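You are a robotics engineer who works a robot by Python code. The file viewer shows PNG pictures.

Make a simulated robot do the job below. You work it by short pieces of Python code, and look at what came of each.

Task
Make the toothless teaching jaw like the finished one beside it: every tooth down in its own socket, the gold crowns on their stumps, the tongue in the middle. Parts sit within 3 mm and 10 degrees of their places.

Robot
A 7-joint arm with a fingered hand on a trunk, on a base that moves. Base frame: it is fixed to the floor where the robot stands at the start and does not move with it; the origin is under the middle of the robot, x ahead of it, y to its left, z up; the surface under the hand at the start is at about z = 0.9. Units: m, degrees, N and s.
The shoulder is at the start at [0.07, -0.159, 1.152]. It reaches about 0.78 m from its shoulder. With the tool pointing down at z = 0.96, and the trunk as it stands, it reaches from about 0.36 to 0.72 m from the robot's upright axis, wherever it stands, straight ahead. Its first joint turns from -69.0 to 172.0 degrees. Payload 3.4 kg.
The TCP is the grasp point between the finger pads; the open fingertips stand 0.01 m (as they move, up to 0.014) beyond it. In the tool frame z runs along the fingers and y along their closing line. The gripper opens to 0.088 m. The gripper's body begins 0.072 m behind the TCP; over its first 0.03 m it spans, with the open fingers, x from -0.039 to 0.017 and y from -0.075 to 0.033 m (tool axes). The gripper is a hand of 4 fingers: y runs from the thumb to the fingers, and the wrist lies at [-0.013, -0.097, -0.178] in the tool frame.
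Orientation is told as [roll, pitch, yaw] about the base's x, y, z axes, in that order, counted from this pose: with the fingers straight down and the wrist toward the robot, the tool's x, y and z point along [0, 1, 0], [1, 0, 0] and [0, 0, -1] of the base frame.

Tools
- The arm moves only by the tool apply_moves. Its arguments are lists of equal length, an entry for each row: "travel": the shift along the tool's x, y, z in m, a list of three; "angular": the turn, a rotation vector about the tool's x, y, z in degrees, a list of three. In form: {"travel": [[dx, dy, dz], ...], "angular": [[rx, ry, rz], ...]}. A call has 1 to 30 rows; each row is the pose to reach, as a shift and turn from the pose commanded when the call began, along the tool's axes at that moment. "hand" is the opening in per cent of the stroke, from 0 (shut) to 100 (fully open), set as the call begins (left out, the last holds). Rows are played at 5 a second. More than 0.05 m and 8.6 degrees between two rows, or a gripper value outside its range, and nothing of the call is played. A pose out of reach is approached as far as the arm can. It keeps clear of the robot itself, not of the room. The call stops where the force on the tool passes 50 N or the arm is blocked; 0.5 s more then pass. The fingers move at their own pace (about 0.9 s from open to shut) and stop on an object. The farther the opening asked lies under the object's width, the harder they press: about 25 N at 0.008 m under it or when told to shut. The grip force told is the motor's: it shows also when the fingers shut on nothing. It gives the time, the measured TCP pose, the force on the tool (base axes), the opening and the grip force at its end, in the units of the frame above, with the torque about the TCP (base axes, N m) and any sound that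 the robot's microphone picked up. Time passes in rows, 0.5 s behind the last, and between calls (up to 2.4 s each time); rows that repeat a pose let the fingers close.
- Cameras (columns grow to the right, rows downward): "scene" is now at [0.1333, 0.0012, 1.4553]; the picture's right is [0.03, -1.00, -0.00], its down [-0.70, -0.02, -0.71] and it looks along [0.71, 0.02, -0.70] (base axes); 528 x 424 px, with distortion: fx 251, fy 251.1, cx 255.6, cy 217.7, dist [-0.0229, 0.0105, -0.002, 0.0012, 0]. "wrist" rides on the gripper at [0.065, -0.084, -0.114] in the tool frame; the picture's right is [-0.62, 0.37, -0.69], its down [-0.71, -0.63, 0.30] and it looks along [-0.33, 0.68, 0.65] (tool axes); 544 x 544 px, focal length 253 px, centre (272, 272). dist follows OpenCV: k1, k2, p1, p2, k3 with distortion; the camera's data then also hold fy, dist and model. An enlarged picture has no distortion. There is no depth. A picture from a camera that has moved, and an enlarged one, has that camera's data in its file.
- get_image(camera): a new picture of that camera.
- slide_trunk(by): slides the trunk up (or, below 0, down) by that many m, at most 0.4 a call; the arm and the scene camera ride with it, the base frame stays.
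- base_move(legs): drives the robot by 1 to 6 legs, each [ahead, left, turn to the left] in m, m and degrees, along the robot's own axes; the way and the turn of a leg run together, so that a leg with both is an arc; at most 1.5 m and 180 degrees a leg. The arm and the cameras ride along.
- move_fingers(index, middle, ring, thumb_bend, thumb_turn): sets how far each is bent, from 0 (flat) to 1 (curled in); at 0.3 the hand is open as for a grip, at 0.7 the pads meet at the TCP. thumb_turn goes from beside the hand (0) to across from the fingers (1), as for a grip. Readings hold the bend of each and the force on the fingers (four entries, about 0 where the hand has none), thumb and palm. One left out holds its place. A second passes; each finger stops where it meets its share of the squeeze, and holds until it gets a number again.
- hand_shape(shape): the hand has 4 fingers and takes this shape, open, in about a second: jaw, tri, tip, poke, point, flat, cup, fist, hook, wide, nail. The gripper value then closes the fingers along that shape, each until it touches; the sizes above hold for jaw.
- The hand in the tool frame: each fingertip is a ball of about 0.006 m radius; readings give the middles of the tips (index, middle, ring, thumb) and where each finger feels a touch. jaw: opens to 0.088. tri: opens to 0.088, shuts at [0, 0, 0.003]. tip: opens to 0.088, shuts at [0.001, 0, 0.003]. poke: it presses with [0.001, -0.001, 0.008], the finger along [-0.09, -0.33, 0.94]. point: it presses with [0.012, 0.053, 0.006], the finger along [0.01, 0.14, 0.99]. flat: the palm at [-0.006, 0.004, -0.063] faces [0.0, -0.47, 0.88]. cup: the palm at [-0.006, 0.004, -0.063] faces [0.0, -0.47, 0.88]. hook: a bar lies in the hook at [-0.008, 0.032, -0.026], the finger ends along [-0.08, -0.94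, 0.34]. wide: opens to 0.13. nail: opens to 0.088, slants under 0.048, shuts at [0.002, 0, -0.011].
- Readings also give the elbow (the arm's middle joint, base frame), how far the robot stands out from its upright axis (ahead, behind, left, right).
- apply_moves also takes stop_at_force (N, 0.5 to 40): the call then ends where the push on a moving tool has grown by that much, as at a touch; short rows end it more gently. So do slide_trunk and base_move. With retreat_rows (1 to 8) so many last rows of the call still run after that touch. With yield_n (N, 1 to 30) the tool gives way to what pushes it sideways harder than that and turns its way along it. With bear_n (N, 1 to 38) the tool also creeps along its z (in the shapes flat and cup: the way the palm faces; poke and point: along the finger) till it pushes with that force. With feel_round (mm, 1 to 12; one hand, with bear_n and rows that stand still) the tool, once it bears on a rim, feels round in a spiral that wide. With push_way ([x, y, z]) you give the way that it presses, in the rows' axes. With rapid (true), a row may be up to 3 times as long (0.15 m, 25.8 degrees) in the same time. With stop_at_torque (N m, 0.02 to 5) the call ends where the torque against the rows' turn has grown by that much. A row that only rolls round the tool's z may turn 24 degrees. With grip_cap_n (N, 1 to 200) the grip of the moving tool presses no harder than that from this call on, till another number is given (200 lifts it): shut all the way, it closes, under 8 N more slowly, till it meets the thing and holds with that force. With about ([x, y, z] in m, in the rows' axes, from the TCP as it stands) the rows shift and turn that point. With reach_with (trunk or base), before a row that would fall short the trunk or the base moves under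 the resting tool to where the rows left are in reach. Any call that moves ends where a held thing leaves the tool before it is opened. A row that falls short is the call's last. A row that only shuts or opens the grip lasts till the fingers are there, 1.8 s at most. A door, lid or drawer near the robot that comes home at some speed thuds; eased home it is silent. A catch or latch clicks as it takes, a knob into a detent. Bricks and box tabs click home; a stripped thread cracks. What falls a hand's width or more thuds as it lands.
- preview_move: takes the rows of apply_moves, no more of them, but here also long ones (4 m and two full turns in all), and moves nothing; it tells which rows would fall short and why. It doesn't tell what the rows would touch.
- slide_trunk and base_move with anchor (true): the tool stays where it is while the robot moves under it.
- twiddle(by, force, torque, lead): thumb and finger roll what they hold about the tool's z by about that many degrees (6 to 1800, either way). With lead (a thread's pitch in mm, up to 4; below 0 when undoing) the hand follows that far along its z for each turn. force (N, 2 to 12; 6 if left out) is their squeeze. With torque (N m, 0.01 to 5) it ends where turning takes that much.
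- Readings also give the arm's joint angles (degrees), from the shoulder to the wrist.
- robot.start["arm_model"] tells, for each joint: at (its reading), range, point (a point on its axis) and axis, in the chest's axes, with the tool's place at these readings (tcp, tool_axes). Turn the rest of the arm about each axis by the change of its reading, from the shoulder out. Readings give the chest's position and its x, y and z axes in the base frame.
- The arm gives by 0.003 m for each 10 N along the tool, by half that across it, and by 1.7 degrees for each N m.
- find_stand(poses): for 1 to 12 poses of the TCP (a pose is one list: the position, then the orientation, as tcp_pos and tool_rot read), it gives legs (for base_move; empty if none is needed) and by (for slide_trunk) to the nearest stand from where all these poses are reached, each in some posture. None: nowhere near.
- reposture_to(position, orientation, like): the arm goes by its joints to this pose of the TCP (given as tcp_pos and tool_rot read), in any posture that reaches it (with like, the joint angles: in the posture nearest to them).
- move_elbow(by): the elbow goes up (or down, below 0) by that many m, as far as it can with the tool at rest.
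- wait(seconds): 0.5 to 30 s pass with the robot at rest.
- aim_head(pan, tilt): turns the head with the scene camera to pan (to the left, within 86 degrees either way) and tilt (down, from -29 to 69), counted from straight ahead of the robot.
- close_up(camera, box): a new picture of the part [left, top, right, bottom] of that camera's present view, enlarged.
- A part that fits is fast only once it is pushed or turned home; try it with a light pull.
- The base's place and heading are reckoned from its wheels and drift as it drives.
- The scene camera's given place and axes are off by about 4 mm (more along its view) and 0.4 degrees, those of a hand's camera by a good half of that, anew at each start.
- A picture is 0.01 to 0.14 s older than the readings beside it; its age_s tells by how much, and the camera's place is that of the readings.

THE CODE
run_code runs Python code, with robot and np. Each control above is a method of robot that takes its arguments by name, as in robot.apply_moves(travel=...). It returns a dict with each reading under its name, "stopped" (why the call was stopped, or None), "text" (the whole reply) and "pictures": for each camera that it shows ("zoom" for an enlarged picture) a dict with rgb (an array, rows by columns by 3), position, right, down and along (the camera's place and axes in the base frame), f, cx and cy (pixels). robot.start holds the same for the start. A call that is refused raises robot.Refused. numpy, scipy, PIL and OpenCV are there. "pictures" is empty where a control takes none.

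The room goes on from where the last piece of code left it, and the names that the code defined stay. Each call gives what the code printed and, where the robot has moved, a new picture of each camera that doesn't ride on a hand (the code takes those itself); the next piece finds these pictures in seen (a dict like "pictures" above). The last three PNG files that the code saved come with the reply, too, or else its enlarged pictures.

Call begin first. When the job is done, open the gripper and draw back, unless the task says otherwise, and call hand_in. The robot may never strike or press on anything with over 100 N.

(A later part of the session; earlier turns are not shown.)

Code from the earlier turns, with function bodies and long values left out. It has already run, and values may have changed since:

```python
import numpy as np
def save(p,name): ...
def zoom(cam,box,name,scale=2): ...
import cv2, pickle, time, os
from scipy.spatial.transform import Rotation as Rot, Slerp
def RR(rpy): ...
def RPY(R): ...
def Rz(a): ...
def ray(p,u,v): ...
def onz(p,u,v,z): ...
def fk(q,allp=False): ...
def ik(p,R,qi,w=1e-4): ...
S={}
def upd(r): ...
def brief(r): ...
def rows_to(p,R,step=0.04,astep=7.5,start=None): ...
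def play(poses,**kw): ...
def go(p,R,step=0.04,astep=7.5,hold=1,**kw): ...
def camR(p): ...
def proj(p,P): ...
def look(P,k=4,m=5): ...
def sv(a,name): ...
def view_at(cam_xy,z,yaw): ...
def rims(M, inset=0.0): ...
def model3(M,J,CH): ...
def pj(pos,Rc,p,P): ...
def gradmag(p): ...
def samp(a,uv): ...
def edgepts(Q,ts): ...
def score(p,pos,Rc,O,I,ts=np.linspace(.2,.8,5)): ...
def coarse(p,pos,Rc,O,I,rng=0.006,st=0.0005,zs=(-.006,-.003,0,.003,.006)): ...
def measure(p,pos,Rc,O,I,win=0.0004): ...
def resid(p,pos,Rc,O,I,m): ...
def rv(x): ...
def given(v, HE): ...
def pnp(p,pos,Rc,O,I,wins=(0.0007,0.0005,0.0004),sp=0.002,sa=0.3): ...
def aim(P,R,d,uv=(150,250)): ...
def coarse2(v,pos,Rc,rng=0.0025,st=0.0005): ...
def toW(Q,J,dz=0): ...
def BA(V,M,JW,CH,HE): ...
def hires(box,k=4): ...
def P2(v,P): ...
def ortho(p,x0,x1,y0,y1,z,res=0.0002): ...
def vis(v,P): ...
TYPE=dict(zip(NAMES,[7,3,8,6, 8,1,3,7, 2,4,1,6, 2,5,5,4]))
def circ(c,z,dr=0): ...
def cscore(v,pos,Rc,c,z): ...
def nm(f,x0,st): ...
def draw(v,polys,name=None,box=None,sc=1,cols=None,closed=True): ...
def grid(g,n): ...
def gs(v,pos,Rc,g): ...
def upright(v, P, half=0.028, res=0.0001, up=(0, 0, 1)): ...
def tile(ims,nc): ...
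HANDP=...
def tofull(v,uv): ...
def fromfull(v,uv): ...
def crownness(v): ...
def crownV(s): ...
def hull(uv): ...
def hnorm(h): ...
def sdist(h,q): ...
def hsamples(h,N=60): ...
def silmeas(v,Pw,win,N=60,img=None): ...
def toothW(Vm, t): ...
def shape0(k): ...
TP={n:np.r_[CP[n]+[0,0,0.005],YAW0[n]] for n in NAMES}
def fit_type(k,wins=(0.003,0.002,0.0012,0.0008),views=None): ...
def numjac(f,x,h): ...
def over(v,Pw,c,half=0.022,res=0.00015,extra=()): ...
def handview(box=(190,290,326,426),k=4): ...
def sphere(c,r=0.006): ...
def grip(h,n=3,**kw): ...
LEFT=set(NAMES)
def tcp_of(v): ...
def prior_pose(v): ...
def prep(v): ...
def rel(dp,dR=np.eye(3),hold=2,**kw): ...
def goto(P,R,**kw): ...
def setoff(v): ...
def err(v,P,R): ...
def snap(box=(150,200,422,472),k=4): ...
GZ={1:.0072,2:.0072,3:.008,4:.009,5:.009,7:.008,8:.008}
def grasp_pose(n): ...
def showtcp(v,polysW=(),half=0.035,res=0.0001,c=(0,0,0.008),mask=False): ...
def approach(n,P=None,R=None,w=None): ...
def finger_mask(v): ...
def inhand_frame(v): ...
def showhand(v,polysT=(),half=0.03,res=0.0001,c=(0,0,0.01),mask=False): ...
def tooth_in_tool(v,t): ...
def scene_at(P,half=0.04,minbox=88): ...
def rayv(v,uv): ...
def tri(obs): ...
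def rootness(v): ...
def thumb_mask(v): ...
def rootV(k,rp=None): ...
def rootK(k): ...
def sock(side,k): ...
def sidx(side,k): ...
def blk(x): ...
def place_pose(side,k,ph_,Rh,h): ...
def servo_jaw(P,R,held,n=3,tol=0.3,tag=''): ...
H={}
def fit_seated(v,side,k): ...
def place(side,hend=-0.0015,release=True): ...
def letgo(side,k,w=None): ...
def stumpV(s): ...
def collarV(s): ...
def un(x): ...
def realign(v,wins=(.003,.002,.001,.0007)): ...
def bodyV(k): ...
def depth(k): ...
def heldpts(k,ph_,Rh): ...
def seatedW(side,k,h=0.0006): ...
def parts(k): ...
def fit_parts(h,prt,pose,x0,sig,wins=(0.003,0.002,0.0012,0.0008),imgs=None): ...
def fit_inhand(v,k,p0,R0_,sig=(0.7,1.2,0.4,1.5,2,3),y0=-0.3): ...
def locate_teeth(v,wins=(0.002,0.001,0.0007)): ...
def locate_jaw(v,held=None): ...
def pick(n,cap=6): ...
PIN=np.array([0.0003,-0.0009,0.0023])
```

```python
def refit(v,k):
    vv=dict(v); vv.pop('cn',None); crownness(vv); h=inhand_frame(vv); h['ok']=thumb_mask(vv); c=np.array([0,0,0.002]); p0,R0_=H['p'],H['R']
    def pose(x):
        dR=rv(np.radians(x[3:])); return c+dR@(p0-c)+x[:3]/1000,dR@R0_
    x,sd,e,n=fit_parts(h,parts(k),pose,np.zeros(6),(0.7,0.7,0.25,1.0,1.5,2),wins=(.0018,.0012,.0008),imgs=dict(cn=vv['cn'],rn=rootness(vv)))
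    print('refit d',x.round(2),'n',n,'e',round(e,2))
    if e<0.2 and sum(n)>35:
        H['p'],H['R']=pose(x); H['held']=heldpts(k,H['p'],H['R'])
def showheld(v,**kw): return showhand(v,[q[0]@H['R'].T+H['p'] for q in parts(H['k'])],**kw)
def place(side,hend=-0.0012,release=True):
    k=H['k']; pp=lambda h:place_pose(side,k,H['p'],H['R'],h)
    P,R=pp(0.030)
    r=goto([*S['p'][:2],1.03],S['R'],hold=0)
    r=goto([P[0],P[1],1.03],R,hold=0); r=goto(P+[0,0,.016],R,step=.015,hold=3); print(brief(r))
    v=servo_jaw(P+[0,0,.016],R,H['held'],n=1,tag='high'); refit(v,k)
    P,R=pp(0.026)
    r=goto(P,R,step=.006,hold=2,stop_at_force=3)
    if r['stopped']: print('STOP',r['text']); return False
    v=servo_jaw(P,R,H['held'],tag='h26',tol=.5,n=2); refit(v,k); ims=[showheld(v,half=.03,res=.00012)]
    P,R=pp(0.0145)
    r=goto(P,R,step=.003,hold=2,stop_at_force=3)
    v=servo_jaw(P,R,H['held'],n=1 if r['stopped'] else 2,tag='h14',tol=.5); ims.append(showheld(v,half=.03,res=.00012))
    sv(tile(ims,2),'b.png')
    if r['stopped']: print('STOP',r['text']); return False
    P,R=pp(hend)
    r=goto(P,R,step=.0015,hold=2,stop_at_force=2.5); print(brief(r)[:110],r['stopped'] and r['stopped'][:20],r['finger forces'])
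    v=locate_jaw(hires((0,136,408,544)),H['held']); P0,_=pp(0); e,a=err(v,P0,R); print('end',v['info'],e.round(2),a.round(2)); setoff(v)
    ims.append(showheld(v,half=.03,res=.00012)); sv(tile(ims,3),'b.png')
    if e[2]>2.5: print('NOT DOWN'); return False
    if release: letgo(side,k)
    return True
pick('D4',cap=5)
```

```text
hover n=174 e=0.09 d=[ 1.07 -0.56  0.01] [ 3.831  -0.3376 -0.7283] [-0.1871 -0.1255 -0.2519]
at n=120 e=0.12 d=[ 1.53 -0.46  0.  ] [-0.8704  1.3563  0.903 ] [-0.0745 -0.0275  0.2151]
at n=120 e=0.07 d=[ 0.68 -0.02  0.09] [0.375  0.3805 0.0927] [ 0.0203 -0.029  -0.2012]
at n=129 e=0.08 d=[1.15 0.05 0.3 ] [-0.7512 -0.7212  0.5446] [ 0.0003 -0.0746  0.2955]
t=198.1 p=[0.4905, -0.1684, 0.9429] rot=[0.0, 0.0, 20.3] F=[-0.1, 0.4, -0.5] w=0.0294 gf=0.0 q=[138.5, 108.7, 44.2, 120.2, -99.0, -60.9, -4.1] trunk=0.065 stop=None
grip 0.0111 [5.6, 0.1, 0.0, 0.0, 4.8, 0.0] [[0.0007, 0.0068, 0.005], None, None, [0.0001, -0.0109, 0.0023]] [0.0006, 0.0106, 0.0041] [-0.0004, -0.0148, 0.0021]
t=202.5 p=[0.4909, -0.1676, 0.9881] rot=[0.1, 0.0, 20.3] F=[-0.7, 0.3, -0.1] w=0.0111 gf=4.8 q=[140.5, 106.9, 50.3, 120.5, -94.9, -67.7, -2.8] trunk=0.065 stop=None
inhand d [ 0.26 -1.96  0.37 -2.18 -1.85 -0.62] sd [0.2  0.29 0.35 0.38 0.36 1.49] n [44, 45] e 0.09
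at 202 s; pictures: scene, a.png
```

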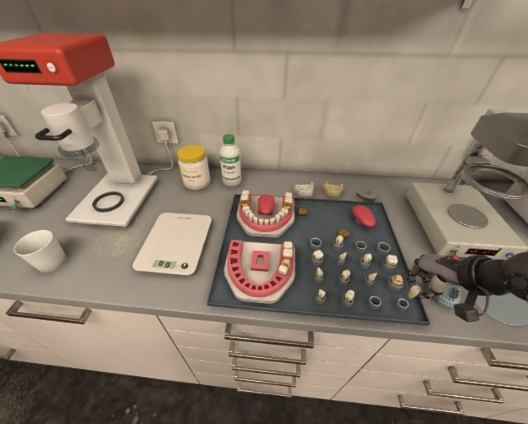

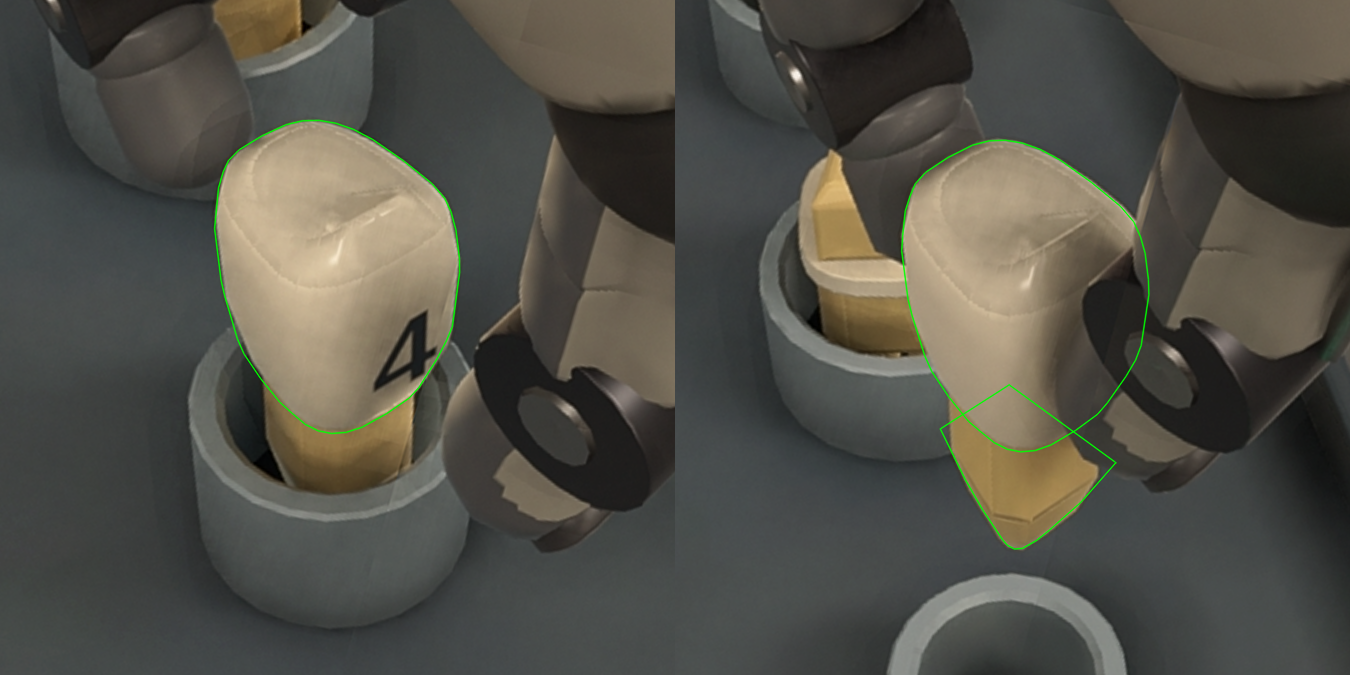

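```python
print(place('R'))
```

```text
t=207.4 p=[0.5385, 0.1181, 1.0031] rot=[1.7, 2.4, 51.5] F=[-0.1, 0.6, 0.2] w=0.011 gf=5.2 q=[126.9, 47.6, 53.3, 116.5, -75.2, -38.6, 9.6] trunk=0.065 stop=None
high n=119 e=0.07px d=[-0.39 -0.34  0.21] [-3.57 -0.73 -0.19] [ 0.07  0.05 -0.12]
refit d [-0.06  0.03 -0.02  0.93  0.08  0.47] n [41, 39] e 0.07
h26 n=112 e=0.06px d=[-0.21 -0.12  0.14] [ 0.17  0.32 -0.34] [-0.05  0.23 -0.07]
refit d [ 0.08 -0.8   0.14 -2.02  0.4  -0.61] n [32, 42] e 0.08
h14 n=108 e=0.08px d=[-0.38 -0.8  -0.68] [ 0.47 -0.29  0.09] [ 0.28 -0.13  0.1 ]
t=213.2 p=[0.5427, 0.1191, 0.9591] rot=[0.9, 3.5, 51.6] F=[0.2, 0.6, 1.4] w=0.011 gf=4.9 q=[122.4, 44.5, 49.8, stopped in row 13: t [5.0, 0.1, 0.0, 0.1, 5.1, 0.1]
end n=104 e=0.08px d=[-0.66 -0.83 -0.65] [0.1  0.01 0.4 ] [-0.15 -0.11  0.1 ]
t=216.8 p=[0.542, 0.1176, 0.9978] rot=[0.9, 3.5, 51.6] F=[0.8, -0.1, -1.1] w=0.0277 gf=0.0 q=[126.6, 45.8, 52.6, 115.3, -75.5, -38.6, 9.6] trunk=0.065 stop=None
n=113 e=0.06px d=[-0.36 -0.53  0.19] seat (array([ 0.4 , -0.5 , -0.73]), 59)
True
at 217 s; pictures: scene, b.png, c.png
```

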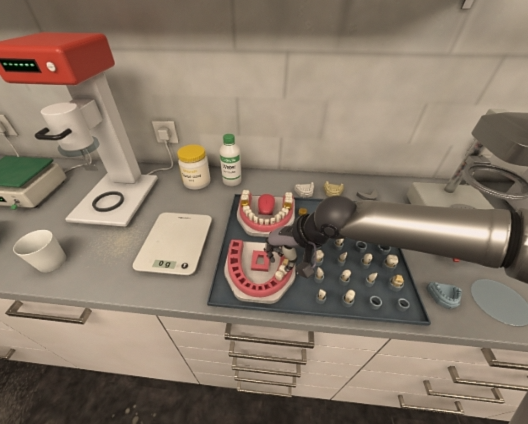

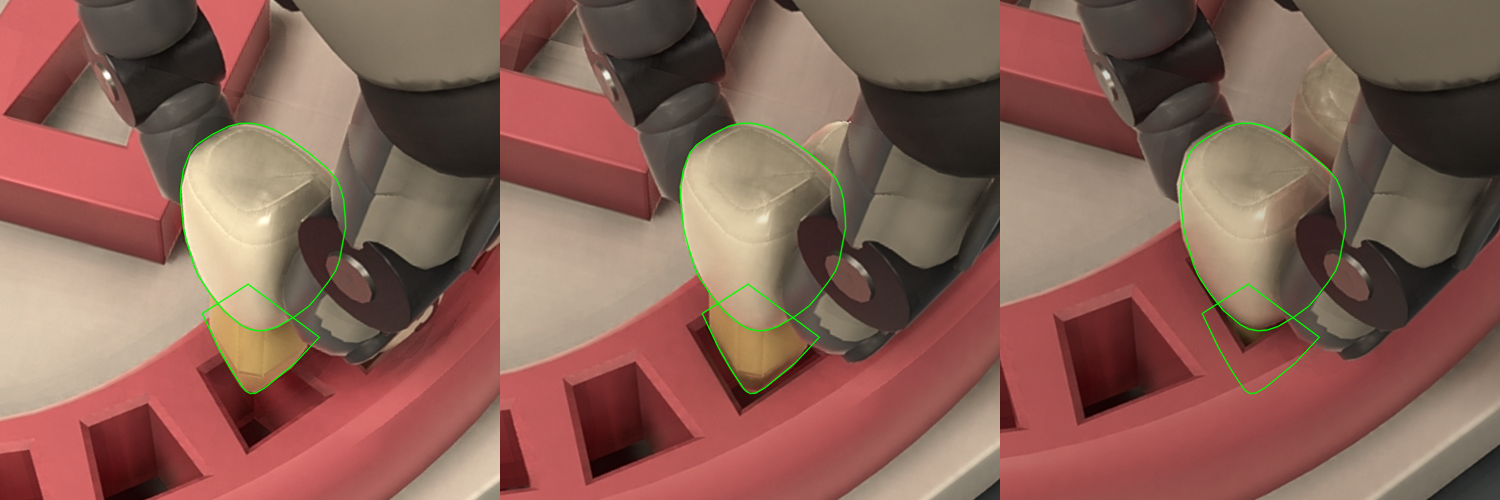

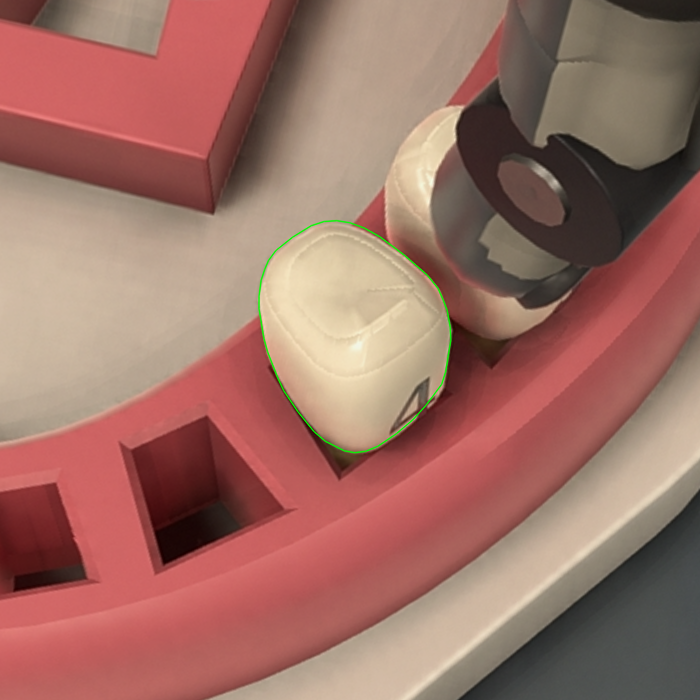

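```python
pick('B3',cap=5)
```

```text
hover n=227 e=0.07 d=[ 1.05 -0.41 -0.46] [ 3.2074  0.3881 -0.4625] [ 0.0196 -0.111  -0.0193]
at n=177 e=0.09 d=[ 1.02  0.08 -0.1 ] [-1.4225 -0.0575  0.4926] [ 0.0382 -0.1125 -0.0383]
at n=176 e=0.09 d=[ 0.69 -0.12 -0.04] [-0.0573  0.0217 -0.3626] [-0.0419 -0.1419 -0.0235]
at n=177 e=0.10 d=[ 0.74 -0.13  0.23] [ 0.2529 -0.0091 -0.1665] [-0.0101  0.4216 -0.0212]
t=223.9 p=[0.6085, -0.1149, 0.9419] rot=[0.0, 0.4, 1.4] F=[-0.3, 0.0, 0.4] w=0.031 gf=0.1 q=[131.0, 66.0, 34.1, 106.7, -106.9, -39.8, 46.3] trunk=0.065 stop=None
grip 0.015 [4.6, 0.0, 0.1, 0.0, 4.6, 0.0] [[-0.0002, 0.0099, 0.0036], None, None, [0.0007, -0.0081, 0.0032]] [0.0004, 0.0139, 0.0031] [-0.0002, -0.0127, 0.0022]
t=228.3 p=[0.6074, -0.1144, 0.9878] rot=[0.0, 0.4, 1.4] F=[0.5, -0.1, 0.3] w=0.015 gf=5.1 q=[137.7, 67.0, 35.2, 107.2, -100.0, -45.8, 40.7] trunk=0.065 stop=None
inhand d [ 0.07  2.09 -0.33  4.23 -0.92  1.46] sd [0.19 0.27 0.36 0.32 0.33 1.38] n [47, 41] e 0.07
at 228 s; pictures: scene, a.png
```

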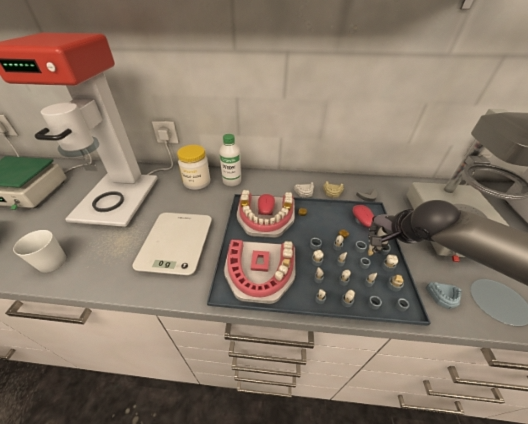

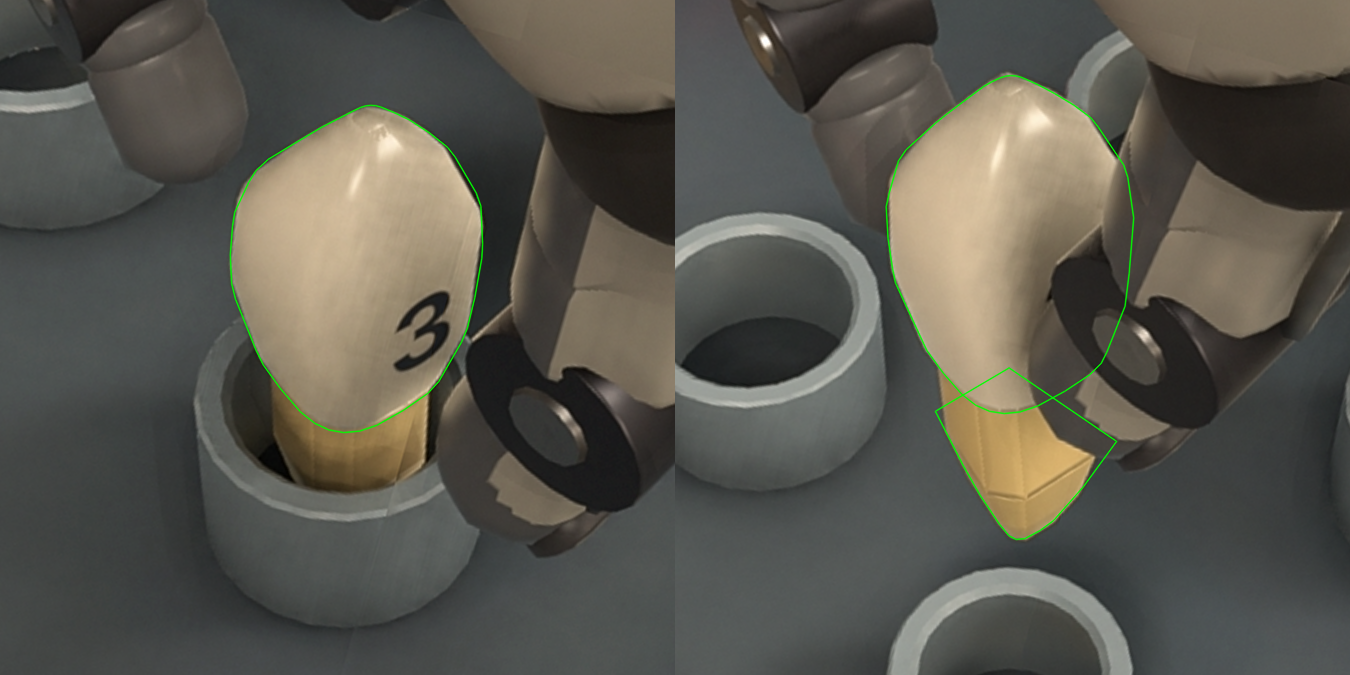

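```python
print(place('R'))
```

```text
t=232.3 p=[0.5247, 0.1291, 1.0023] rot=[0.7, -3.8, 40.7] F=[-0.6, 0.0, 0.3] w=0.015 gf=5.0 q=[132.3, 47.9, 47.8, 127.3, -101.6, -33.3, 44.8] trunk=0.065 stop=None
high n=105 e=0.07px d=[-0.16 -0.15  0.23] [-1.74 -0.6   0.1 ] [ 0.14 -0.12  0.06]
refit d [ 0.07  0.02 -0.01  0.32 -0.12  0.77] n [43, 37] e 0.08
h26 n=97 e=0.07px d=[-0.54 -0.4  -0.46] [-0.2   0.06 -0.24] [-0.1   0.09 -0.23]
refit d [-0.04  0.11 -0.01 -0.35 -0.23 -0.2 ] n [37, 37] e 0.12
h14 n=86 e=0.07px d=[-0.37 -0.55 -0.2 ] [ 0.18 -0.43 -0.31] [ 0.   -0.32  0.42]
t=238.1 p=[0.5263, 0.1308, 0.9587] rot=[1.2, -3.5, 41.0] F=[-1.3, -0.3, -0.4] w=0.0155 gf=4.8 q=[125.3, 46.6,  stopped in row 13: t [4.1, 0.0, 0.0, 0.0, 4.8, 0.0]
end n=88 e=0.09px d=[-0.43 -1.13 -0.85] [0.07 0.49 1.69] [ 0.02  0.21 -0.08]
t=241.6 p=[0.5266, 0.1296, 0.9974] rot=[1.2, -3.5, 41.0] F=[0.0, 0.6, 0.4] w=0.0257 gf=0.1 q=[132.1, 46.9, 46.6, 126.3, -100.7, -31.7, 43.9] trunk=0.065 stop=None
n=96 e=0.07px d=[-0.34 -0.82 -0.83] seat (array([ 0.07, -0.06,  0.23]), 43)
True
at 242 s; pictures: scene, b.png, c.png
```

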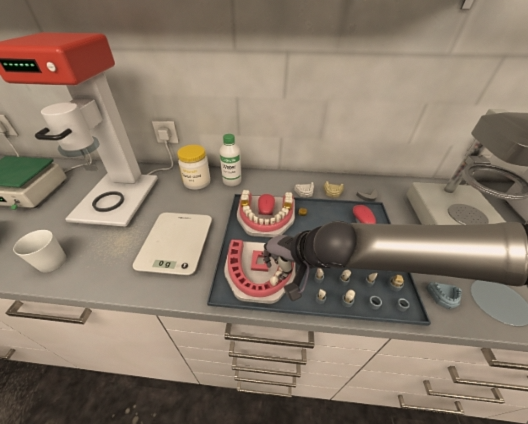

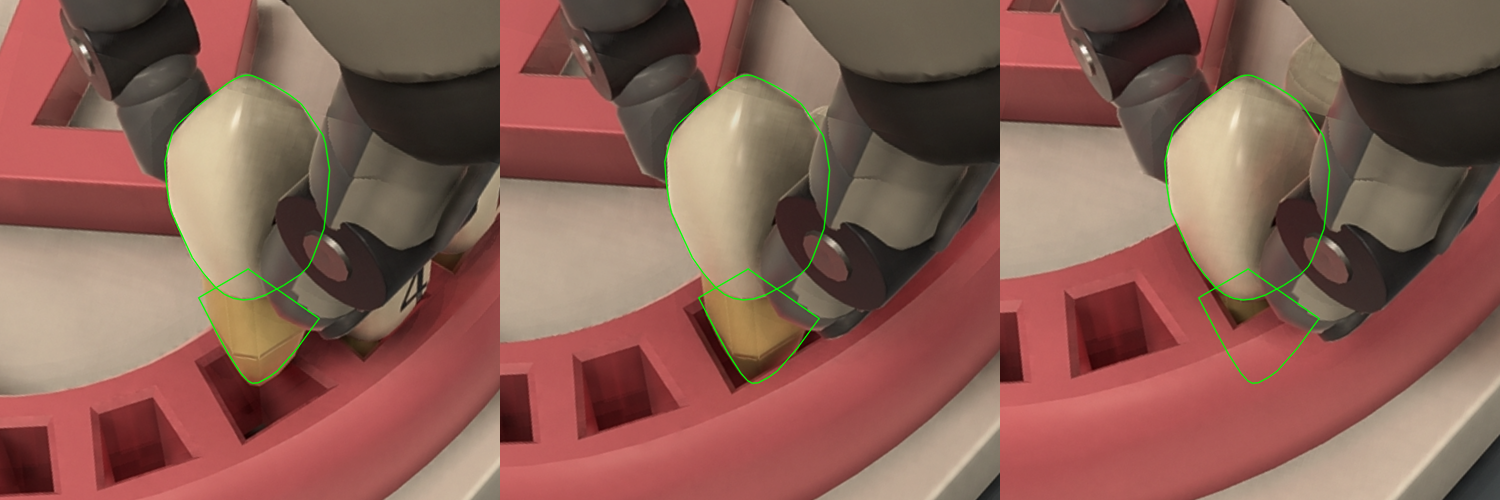

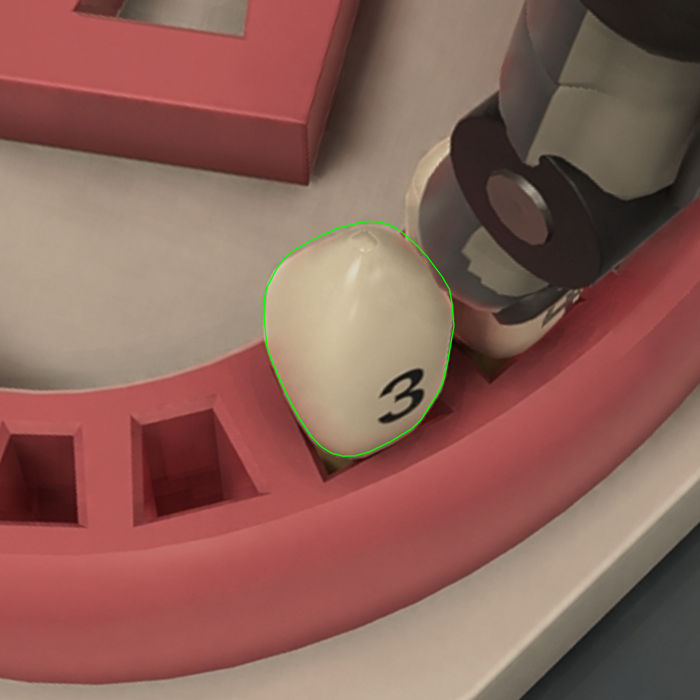

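```python
GZ[1]=0.0062; GZ[2]=0.0066
pick('D1',cap=5)
```

```text
hover n=161 e=0.05 d=[ 0.8  -0.34  0.27] [ 1.2457 -1.2472 -0.0415] [ 0.2067 -0.0961 -0.0485]
at n=142 e=0.08 d=[ 0.13 -0.92 -0.34] [0.0056 0.3955 0.0566] [-0.2638  0.0094 -0.1192]
at n=130 e=0.08 d=[ 0.61 -0.92  0.07] [-0.5152  0.8151  0.3478] [ 0.2623  0.0409 -0.1152]
at n=139 e=0.07 d=[ 0.44 -0.92  0.61] [ 0.4485 -0.5638 -0.9179] [-0.1686  0.0009  0.4209]
t=250.1 p=[0.5069, 0.0177, 0.9377] rot=[-0.1, -0.1, -38.1] F=[0.6, 0.3, -0.2] w=0.0273 gf=0.1 q=[130.0, 39.1, 39.5, 132.6, -114.6, -75.0, 130.0] trunk=0.065 stop=None
grip 0.0089 [5.3, 0.0, 0.0, 0.0, 5.2, 0.0] [[0.0003, 0.0083, 0.0047], None, None, [-0.0001, -0.0068, 0.0017]] [0.001, 0.0119, 0.0038] [0.0001, -0.011, 0.0023]
t=254.1 p=[0.5074, 0.0177, 0.9834] rot=[-0.1, 0.0, -38.1] F=[0.2, 0.3, 0.6] w=0.0084 gf=5.5 q=[136.5, 41.6, 42.7, 132.9, -106.8, -77.4, 123.4] trunk=0.065 stop=None
inhand d [ 0.36  1.62 -0.31 10.35 -1.88  2.56] sd [0.2  0.29 0.38 0.55 0.44 1.63] n [31, 44] e 0.13
at 254 s; pictures: scene, a.png
```

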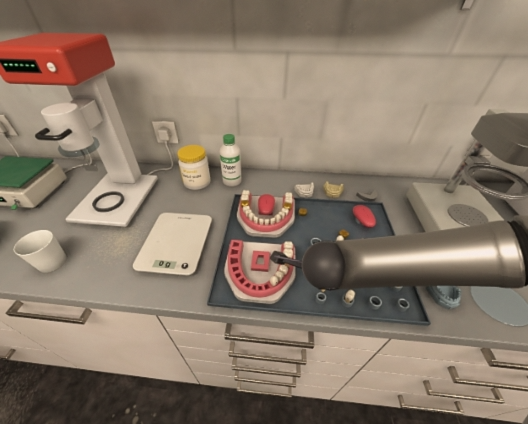

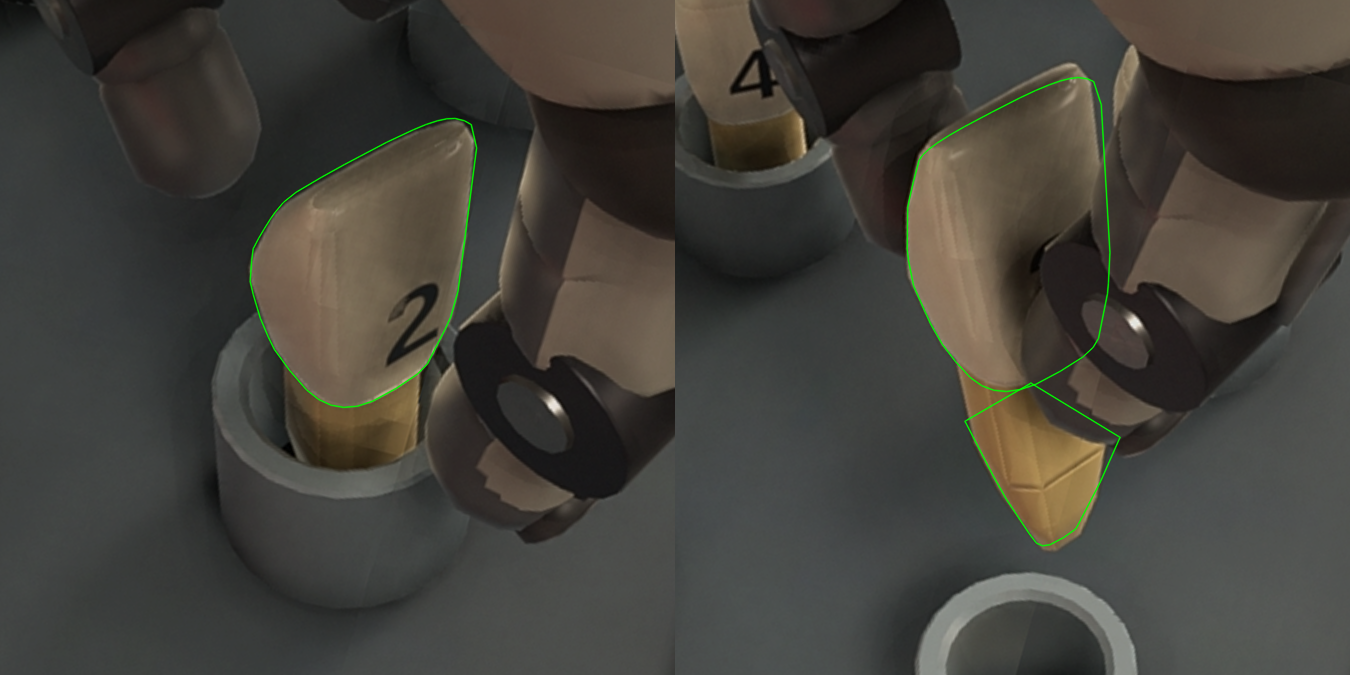

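```python
def crownness(v):
    if 'cn' not in v:
        a=cv2.GaussianBlur(np.asarray(v['rgb']).astype(np.float32),(0,0),0.7); R_,G_,B_=a[...,0],a[...,1],a[...,2]
        sg=lambda x:1/(1+np.exp(-np.clip(x,-30,30)))
        c=sg((R_-B_-19)/2.5)*sg((R_-78)/5)*sg((B_/(R_+1)-0.56)/0.02)*sg((G_/(R_+1)-0.72)/0.02)
        ok=np.ones(c.shape,np.uint8); cv2.fillPoly(ok,[fromfull(v,HANDP).astype(np.int32)],0)
        v['cn']=c.astype(np.float32); v['ok']=ok.astype(np.float32)
    return v['cn'],v['ok']
r=goto([0.545,0.045,1.01],10,hold=3); print(brief(r),r['touch'],r['finger forces'])
v2=snap(); k=2
p,R=fit_inhand(v2,k,H['p'],H['R'],sig=(.7,1.2,.6,5,3,4),y0=0); H['p'],H['R']=p,R
p,R=fit_inhand(v2,k,H['p'],H['R'],sig=(.7,1.2,.6,5,3,4),y0=0); H['p'],H['R']=p,R
print(np.degrees(Rot.from_matrix(R@H['Rt'].T).as_rotvec()))
h=inhand_frame(v2); h['rgb']=(np.stack([v2['cn'],rootness(v2),v2['ok']*.4],-1)*255).astype(np.uint8)
sv(tile([showheld(v2,half=.027,res=.00008),showheld(h,half=.027,res=.00008)],2),'a.png')
```

```text
t=256.2 p=[0.5449, 0.0462, 1.0099] rot=[0.4, -0.2, 10.0] F=[0.4, -0.4, 0.1] w=0.0085 gf=5.1 q=[139.6, 52.9, 42.0, 127.8, -106.8, -49.8, 68.4] trunk=0.065 stop=None [[0.0005, 0.0081, 0.0051], None, None, [0.0003, -0.0074, 0.002]] [5.1, 0.0, 0.0, 0.0, 5.5, 0.0]
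inhand d [ 0.03 -0.1   0.07  2.23  1.08 -1.82] sd [0.25 0.36 0.53 0.45 0.45 1.57] n [35, 47] e 0.06
inhand d [-0.02  0.06  0.06  0.15  0.17 -0.69] sd [0.25 0.36 0.53 0.45 0.45 1.59] n [35, 47] e 0.06
[12.7082 -0.9248 -0.0982]
at 256 s; pictures: scene, a.png
```

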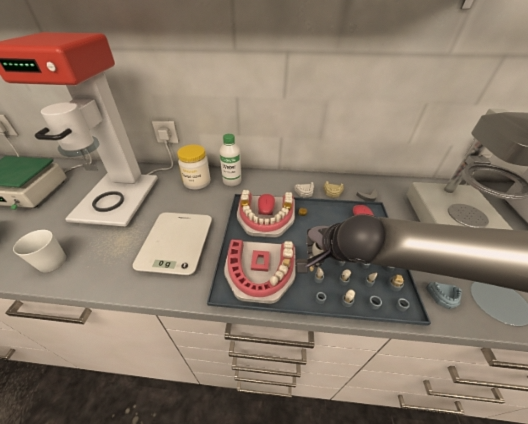

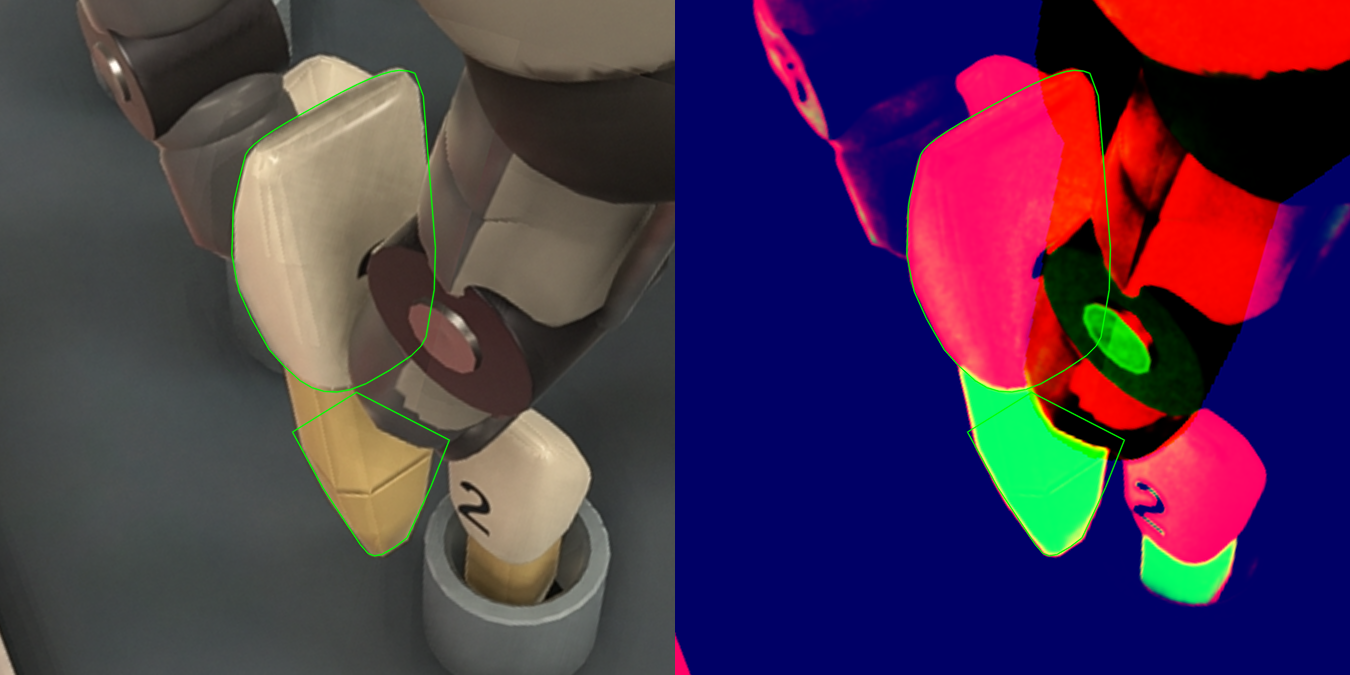

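```python
H['held']=heldpts(k,H['p'],H['R'])
P,R=place_pose('R',2,H['p'],H['R'],0); q,e=ik(P-np.array(S['r']['chest position']),R,np.array(S['r']['joint angles'])); print(RPY(R),q.round(),e)
if e<0.001: print(place('R',release=False)); print(S['r'].get('touch'))
```

```text
[  0.4985 -12.6533  23.0421] [ 105.   50.   64.  136. -146.  -57.   85.] 2.0337511303901977e-05
t=259.6 p=[0.5163, 0.1453, 0.9993] rot=[0.6, -12.6, 22.9] F=[0.1, 0.8, 0.3] w=0.0084 gf=5.2 q=[129.7, 43.6, 49.7, 137.5, -135.9, -48.9, 93.1] trunk=0.065 stop=None
high n=96 e=0.08px d=[-0.22 -0.16 -0.24] [-0.65  1.21 -0.18] [ 0.04  0.11 -0.25]
refit d [ 0.1  -0.2  -0.01  1.57 -0.08  0.79] n [34, 47] e 0.09
h26 n=87 e=0.09px d=[-0.41  0.09 -0.21] [-0.96 -0.75  0.56] [ 0.23 -0.16  0.05]
h26 n=90 e=0.09px d=[-0.78 -0.17 -0.2 ] [ 0.46 -0.86  0.09] [-0.17 -0.19  0.06]
refit d [-0.08  0.41 -0.   -1.4  -0.85  0.21] n [35, 43] e 0.13
h14 n=82 e=0.10px d=[ 0.2  -0.35 -0.32] [-0.19  0.37 -0.05] [-0.18  0.18  0.03]
t=265.9 p=[0.5171, 0.1447, 0.9581] rot=[1.0, -12.6, 24.1] F=[-1.1, -0.3, 1.7] w=0.0084 gf=4.6 q=[121.4, 43.7,  stopped in row 10: t [5.1, 0.1, 0.0, 0.1, 7.1, 0.0]
end n=82 e=0.06px d=[-1.02  0.15 -0.17] [-0.12  0.66  3.6 ] [-0.18  0.16  0.03]
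NOT DOWN
False
[[0.0008, 0.0069, 0.0046], None, None, [0.0001, -0.0092, 0.0037]]
at 266 s; pictures: scene, b.png
```

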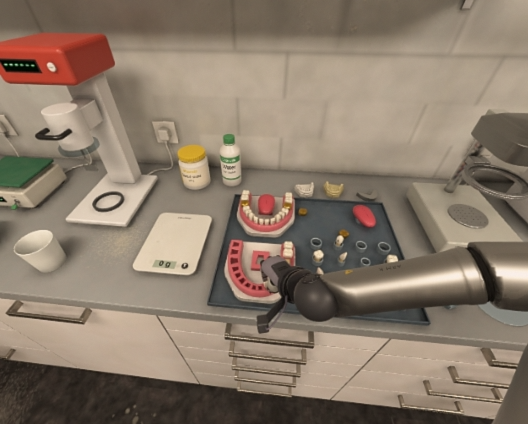

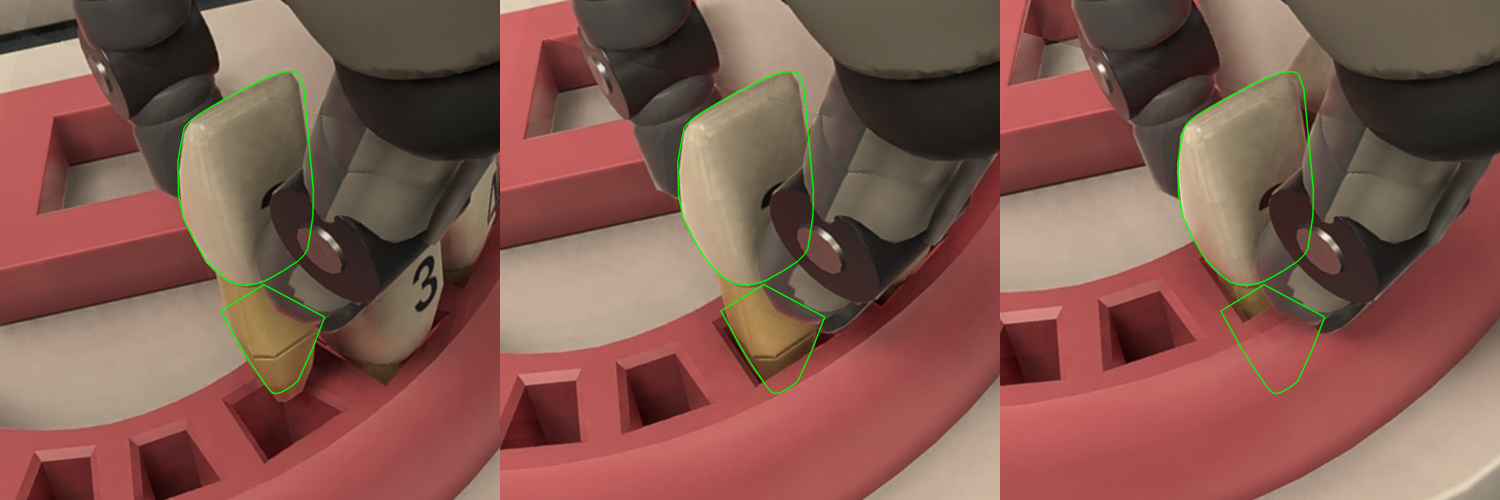

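```python
r=rel(np.array([0,0,0.0006]),hold=1); letgo('R',2)
```

```text
t=269.8 p=[0.5152, 0.1453, 0.9979] rot=[1.1, -12.6, 24.2] F=[0.3, -1.0, 0.3] w=0.0216 gf=0.1 q=[129.5, 44.6, 49.1, 137.2, -136.5, -46.8, 91.7] trunk=0.064 stop=None
n=83 e=0.10px d=[ 0.58  0.15 -0.1 ] seat (array([ 0.03, -0.45,  0.92]), 41)
at 270 s; pictures: scene, c.png
```

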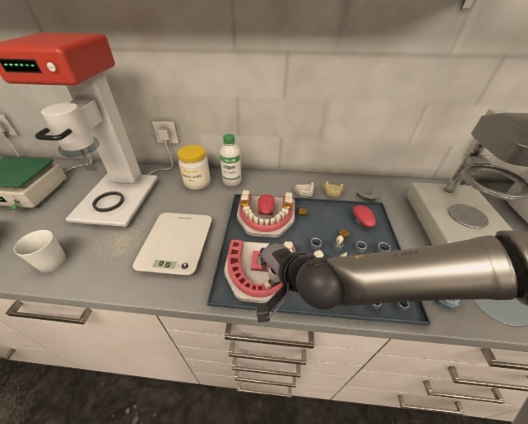

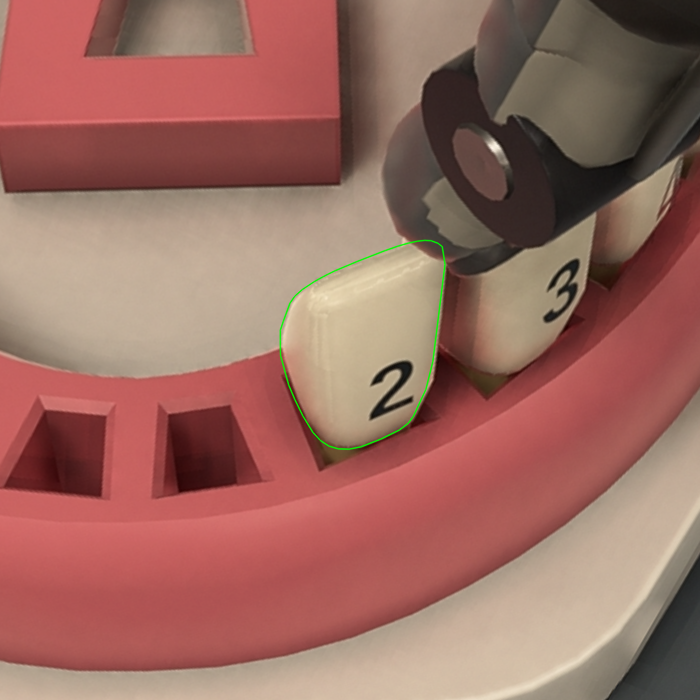

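```python
GZ[1]=0.0075; GZ[2]=0.0078; TILT={1:10,2:10,3:3}
def grasp_pose(n):
    k=TYPE[n]; t=TP[n]; R=RR([0,0,t[3]])@rv(np.radians([-TILT.get(k,0),0,0])); c=t[:3]+[0,0,GZ[k]]+Rz(t[3])@np.array([-0.0005 if k<3 else 0,0,0])
    return c-R@PIN,R
def pick(n,cap=5):
    k=TYPE[n]; v0=approach(n)
    if S['r']['stopped']: raise RuntimeError('stopped on approach')
    pt,Rt=tooth_in_tool(v0,TP[n])
    r=grip(0,6,grip_cap_n=cap); print('grip',r['grip_width'],r['finger forces'],r.get('touch'),r['fingertips'][0],r['fingertips'][3])
    r=rel(np.array([0,0,0.045]),step=0.006,hold=2); print(brief(r)); LEFT.discard(n)
    v2=snap(); p,R=fit_inhand(v2,k,pt,Rt,sig=(.7,1.5,.5,3,2.5,3),y0=0)
    if np.abs(H['x'][3:]).max()>3: p,R=fit_inhand(v2,k,p,R,sig=(.7,1.2,.4,3,2.5,2),y0=0)
    H.update(name=n,k=k,p=p,R=R,v0=v0,v2=v2,pt=pt,Rt=Rt,held=heldpts(k,p,R))
    sv(tile([showhand(v0,[q[0]@Rt.T+pt for q in parts(k)[:-1]],half=.027,res=.00008),showhand(v2,[q[0]@R.T+p for q in parts(k)],half=.027,res=.00008)],2),'a.png')
print(RPY(grasp_pose('B2')[1]))
pick('B2')
```

```text
[  0.     -10.      55.6416]
hover n=134 e=0.09 d=[ 0.83 -0.12 -0.7 ] [ 0.8356  0.4806 -1.4939] [ 0.1431 -0.2347 -0.124 ]
at n=130 e=0.17 d=[1.76 0.05 0.57] [ 0.847  -0.0906  0.4072] [ 0.1459 -0.2739 -0.1043]
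at n=129 e=0.16 d=[0.7  0.32 0.08] [0.1644 0.8189 0.3781] [-0.3245  0.2814  0.4524]
at n=130 e=0.14 d=[1.22 0.54 0.57] [-0.2597 -0.248  -0.2063] [ 0.2949  0.3881 -0.0914]
t=277.1 p=[0.6132, -0.0541, 0.9397] rot=[0.6, -10.1, 55.4] F=[-0.4, -0.1, 0.3] w=0.0238 gf=0.1 q=[113.6, 65.0, 49.3, 92.0, -37.7, -37.3, -60.5] trunk=0.064 stop=None
grip 0.0069 [5.4, 0.0, 0.0, 0.0, 4.9, 0.0] [[0.0008, 0.0053, 0.0055], None, None, [0.0003, -0.008, 0.004]] [0.0011, 0.0095, 0.0044] [0.0003, -0.0116, 0.003]
t=281.6 p=[0.6122, -0.0532, 0.9857] rot=[0.4, -10.0, 55.6] F=[0.7, 0.5, -0.3] w=0.0061 gf=5.1 q=[120.8, 65.4, 48.3, 92.7, -39.5, -41.9, -55.2] trunk=0.064 stop=None
inhand d [ 0.03 -1.53  0.2  -1.63 -2.32 -1.54] sd [0.25 0.32 0.46 0.38 0.48 1.68] n [34, 51] e 0.08
at 282 s; pictures: scene, a.png
```

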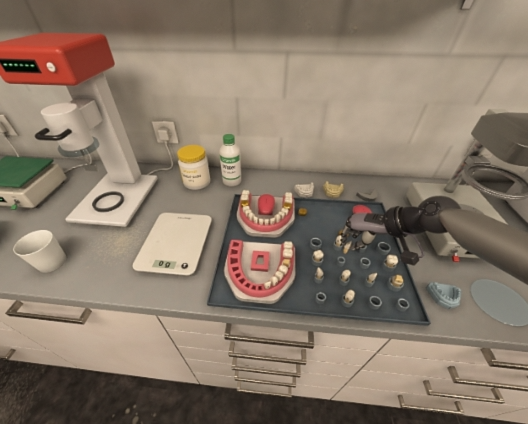

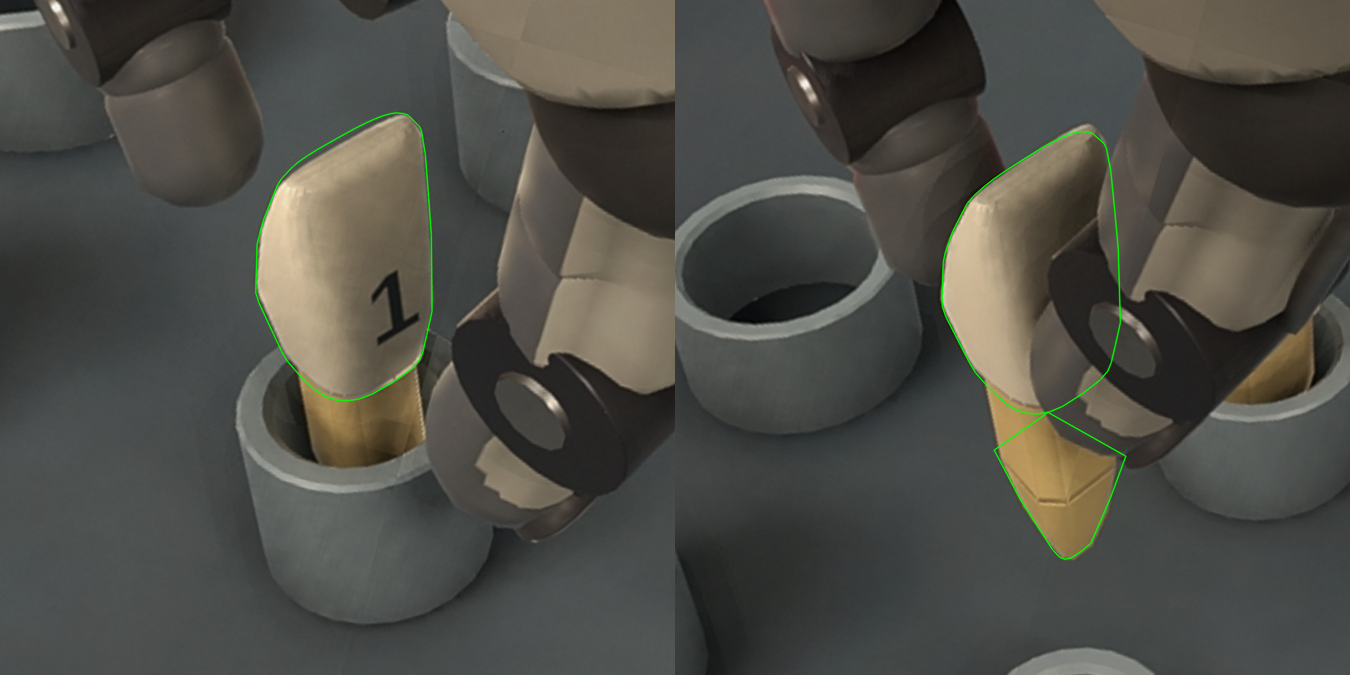

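```python
P,R=place_pose('R',1,H['p'],H['R'],0); q,e=ik(P-np.array(S['r']['chest position']),R,np.array([121,44,50,136,-136,-47,92.])); print(RPY(R),q.round(),e)
if e<0.001: print(place('R')); print(S['r'].get('touch'))
```

```text
[ 2.7075 -8.309   2.9775] [ 117.   32.   57.  134. -134.  -69.  113.] 8.766032276212834e-06
t=286.1 p=[0.5112, 0.159, 1.0041] rot=[2.7, -8.6, 2.8] F=[0.5, -1.0, 0.0] w=0.0031 gf=5.5 q=[138.4, 25.8, 47.8, 134.7, -121.7, -56.5, 116.6] trunk=0.064 stop=None
high n=93 e=0.06px d=[-0.15  0.04 -0.22] [-2.74 -1.33  0.89] [-0.02 -0.17 -0.17]
refit d [ 0.44 -0.16  0.    2.13 -0.56  1.63] n [19, 35] e 0.07
h26 n=87 e=0.08px d=[-0.34  0.18 -0.29] [0.73 0.86 0.61] [-0.26  0.06 -0.14]
h26 n=85 e=0.08px d=[-0.33 -0.1   0.62] [ 0.78 -0.4  -0.52] [ 0.31  0.08 -0.1 ]
refit d [ 0.01  0.    0.01  0.35 -0.41 -0.23] n [20, 53] e 0.1
h14 n=80 e=0.06px d=[ 0.19 -0.37  0.63] [0.37 0.11 0.87] [-0.12 -0.12  0.04]
t=292.6 p=[0.5136, 0.1612, 0.9595] rot=[3.3, -11.0, 4.4] F=[-0.3, 0.0, 0.6] w=0.0029 gf=4.7 q=[129.8, 24.1, 44 stopped in row 11: t [4.6, 0.0, 0.0, 0.0, 5.5, 0.0]
end n=79 e=0.08px d=[-0.35  0.02 -0.37] [-0.79  0.8   2.63] [-0.09 -0.09  0.04]
NOT DOWN
False
[[0.0009, 0.0048, 0.0047], None, None, [0.0002, -0.0068, 0.0035]]
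at 293 s; pictures: scene, b.png
```

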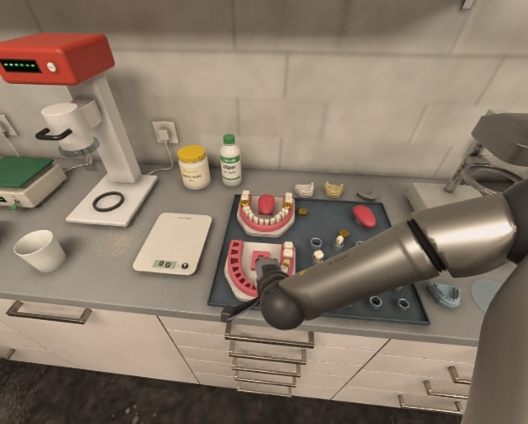

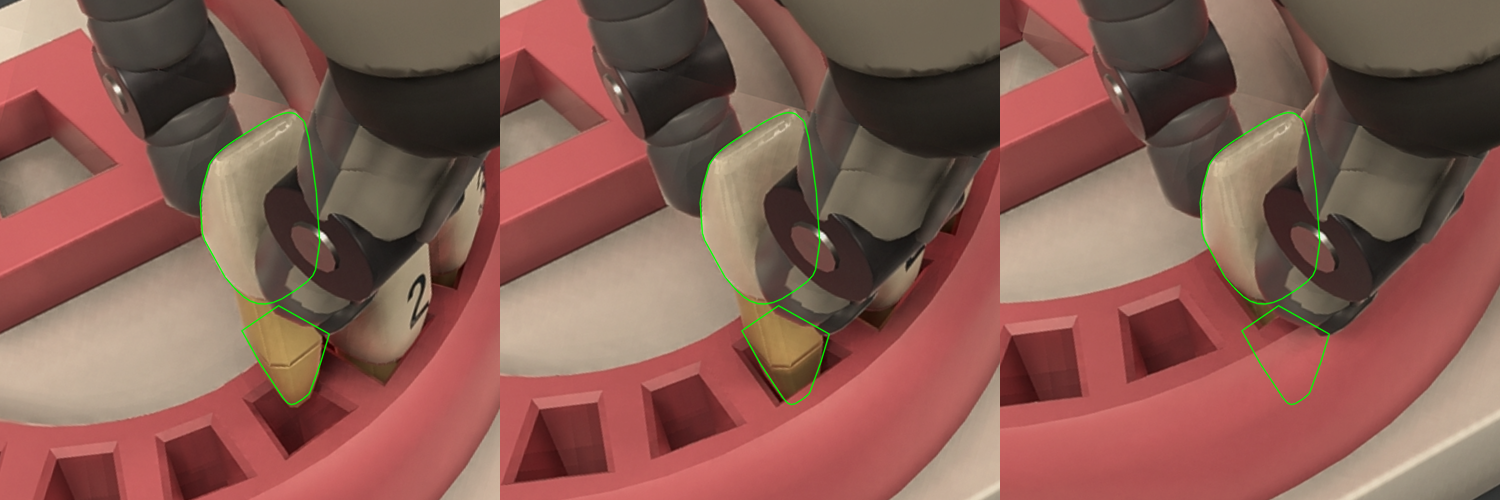

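```python
r=rel(np.array([0,0,0.0004]),hold=1); letgo('R',1)
```

```text
t=296.6 p=[0.5129, 0.1612, 0.9986] rot=[3.4, -11.0, 4.4] F=[-0.5, -0.1, 0.3] w=0.0224 gf=0.1 q=[137.1, 26.4, 46.9, 136.0, -128.1, -56.9, 119.6] trunk=0.064 stop=None
n=80 e=0.09px d=[ 0.25 -0.32 -0.44] seat (array([ 0.23, -0.02,  0.86]), 41)
at 297 s; pictures: scene, c.png
```

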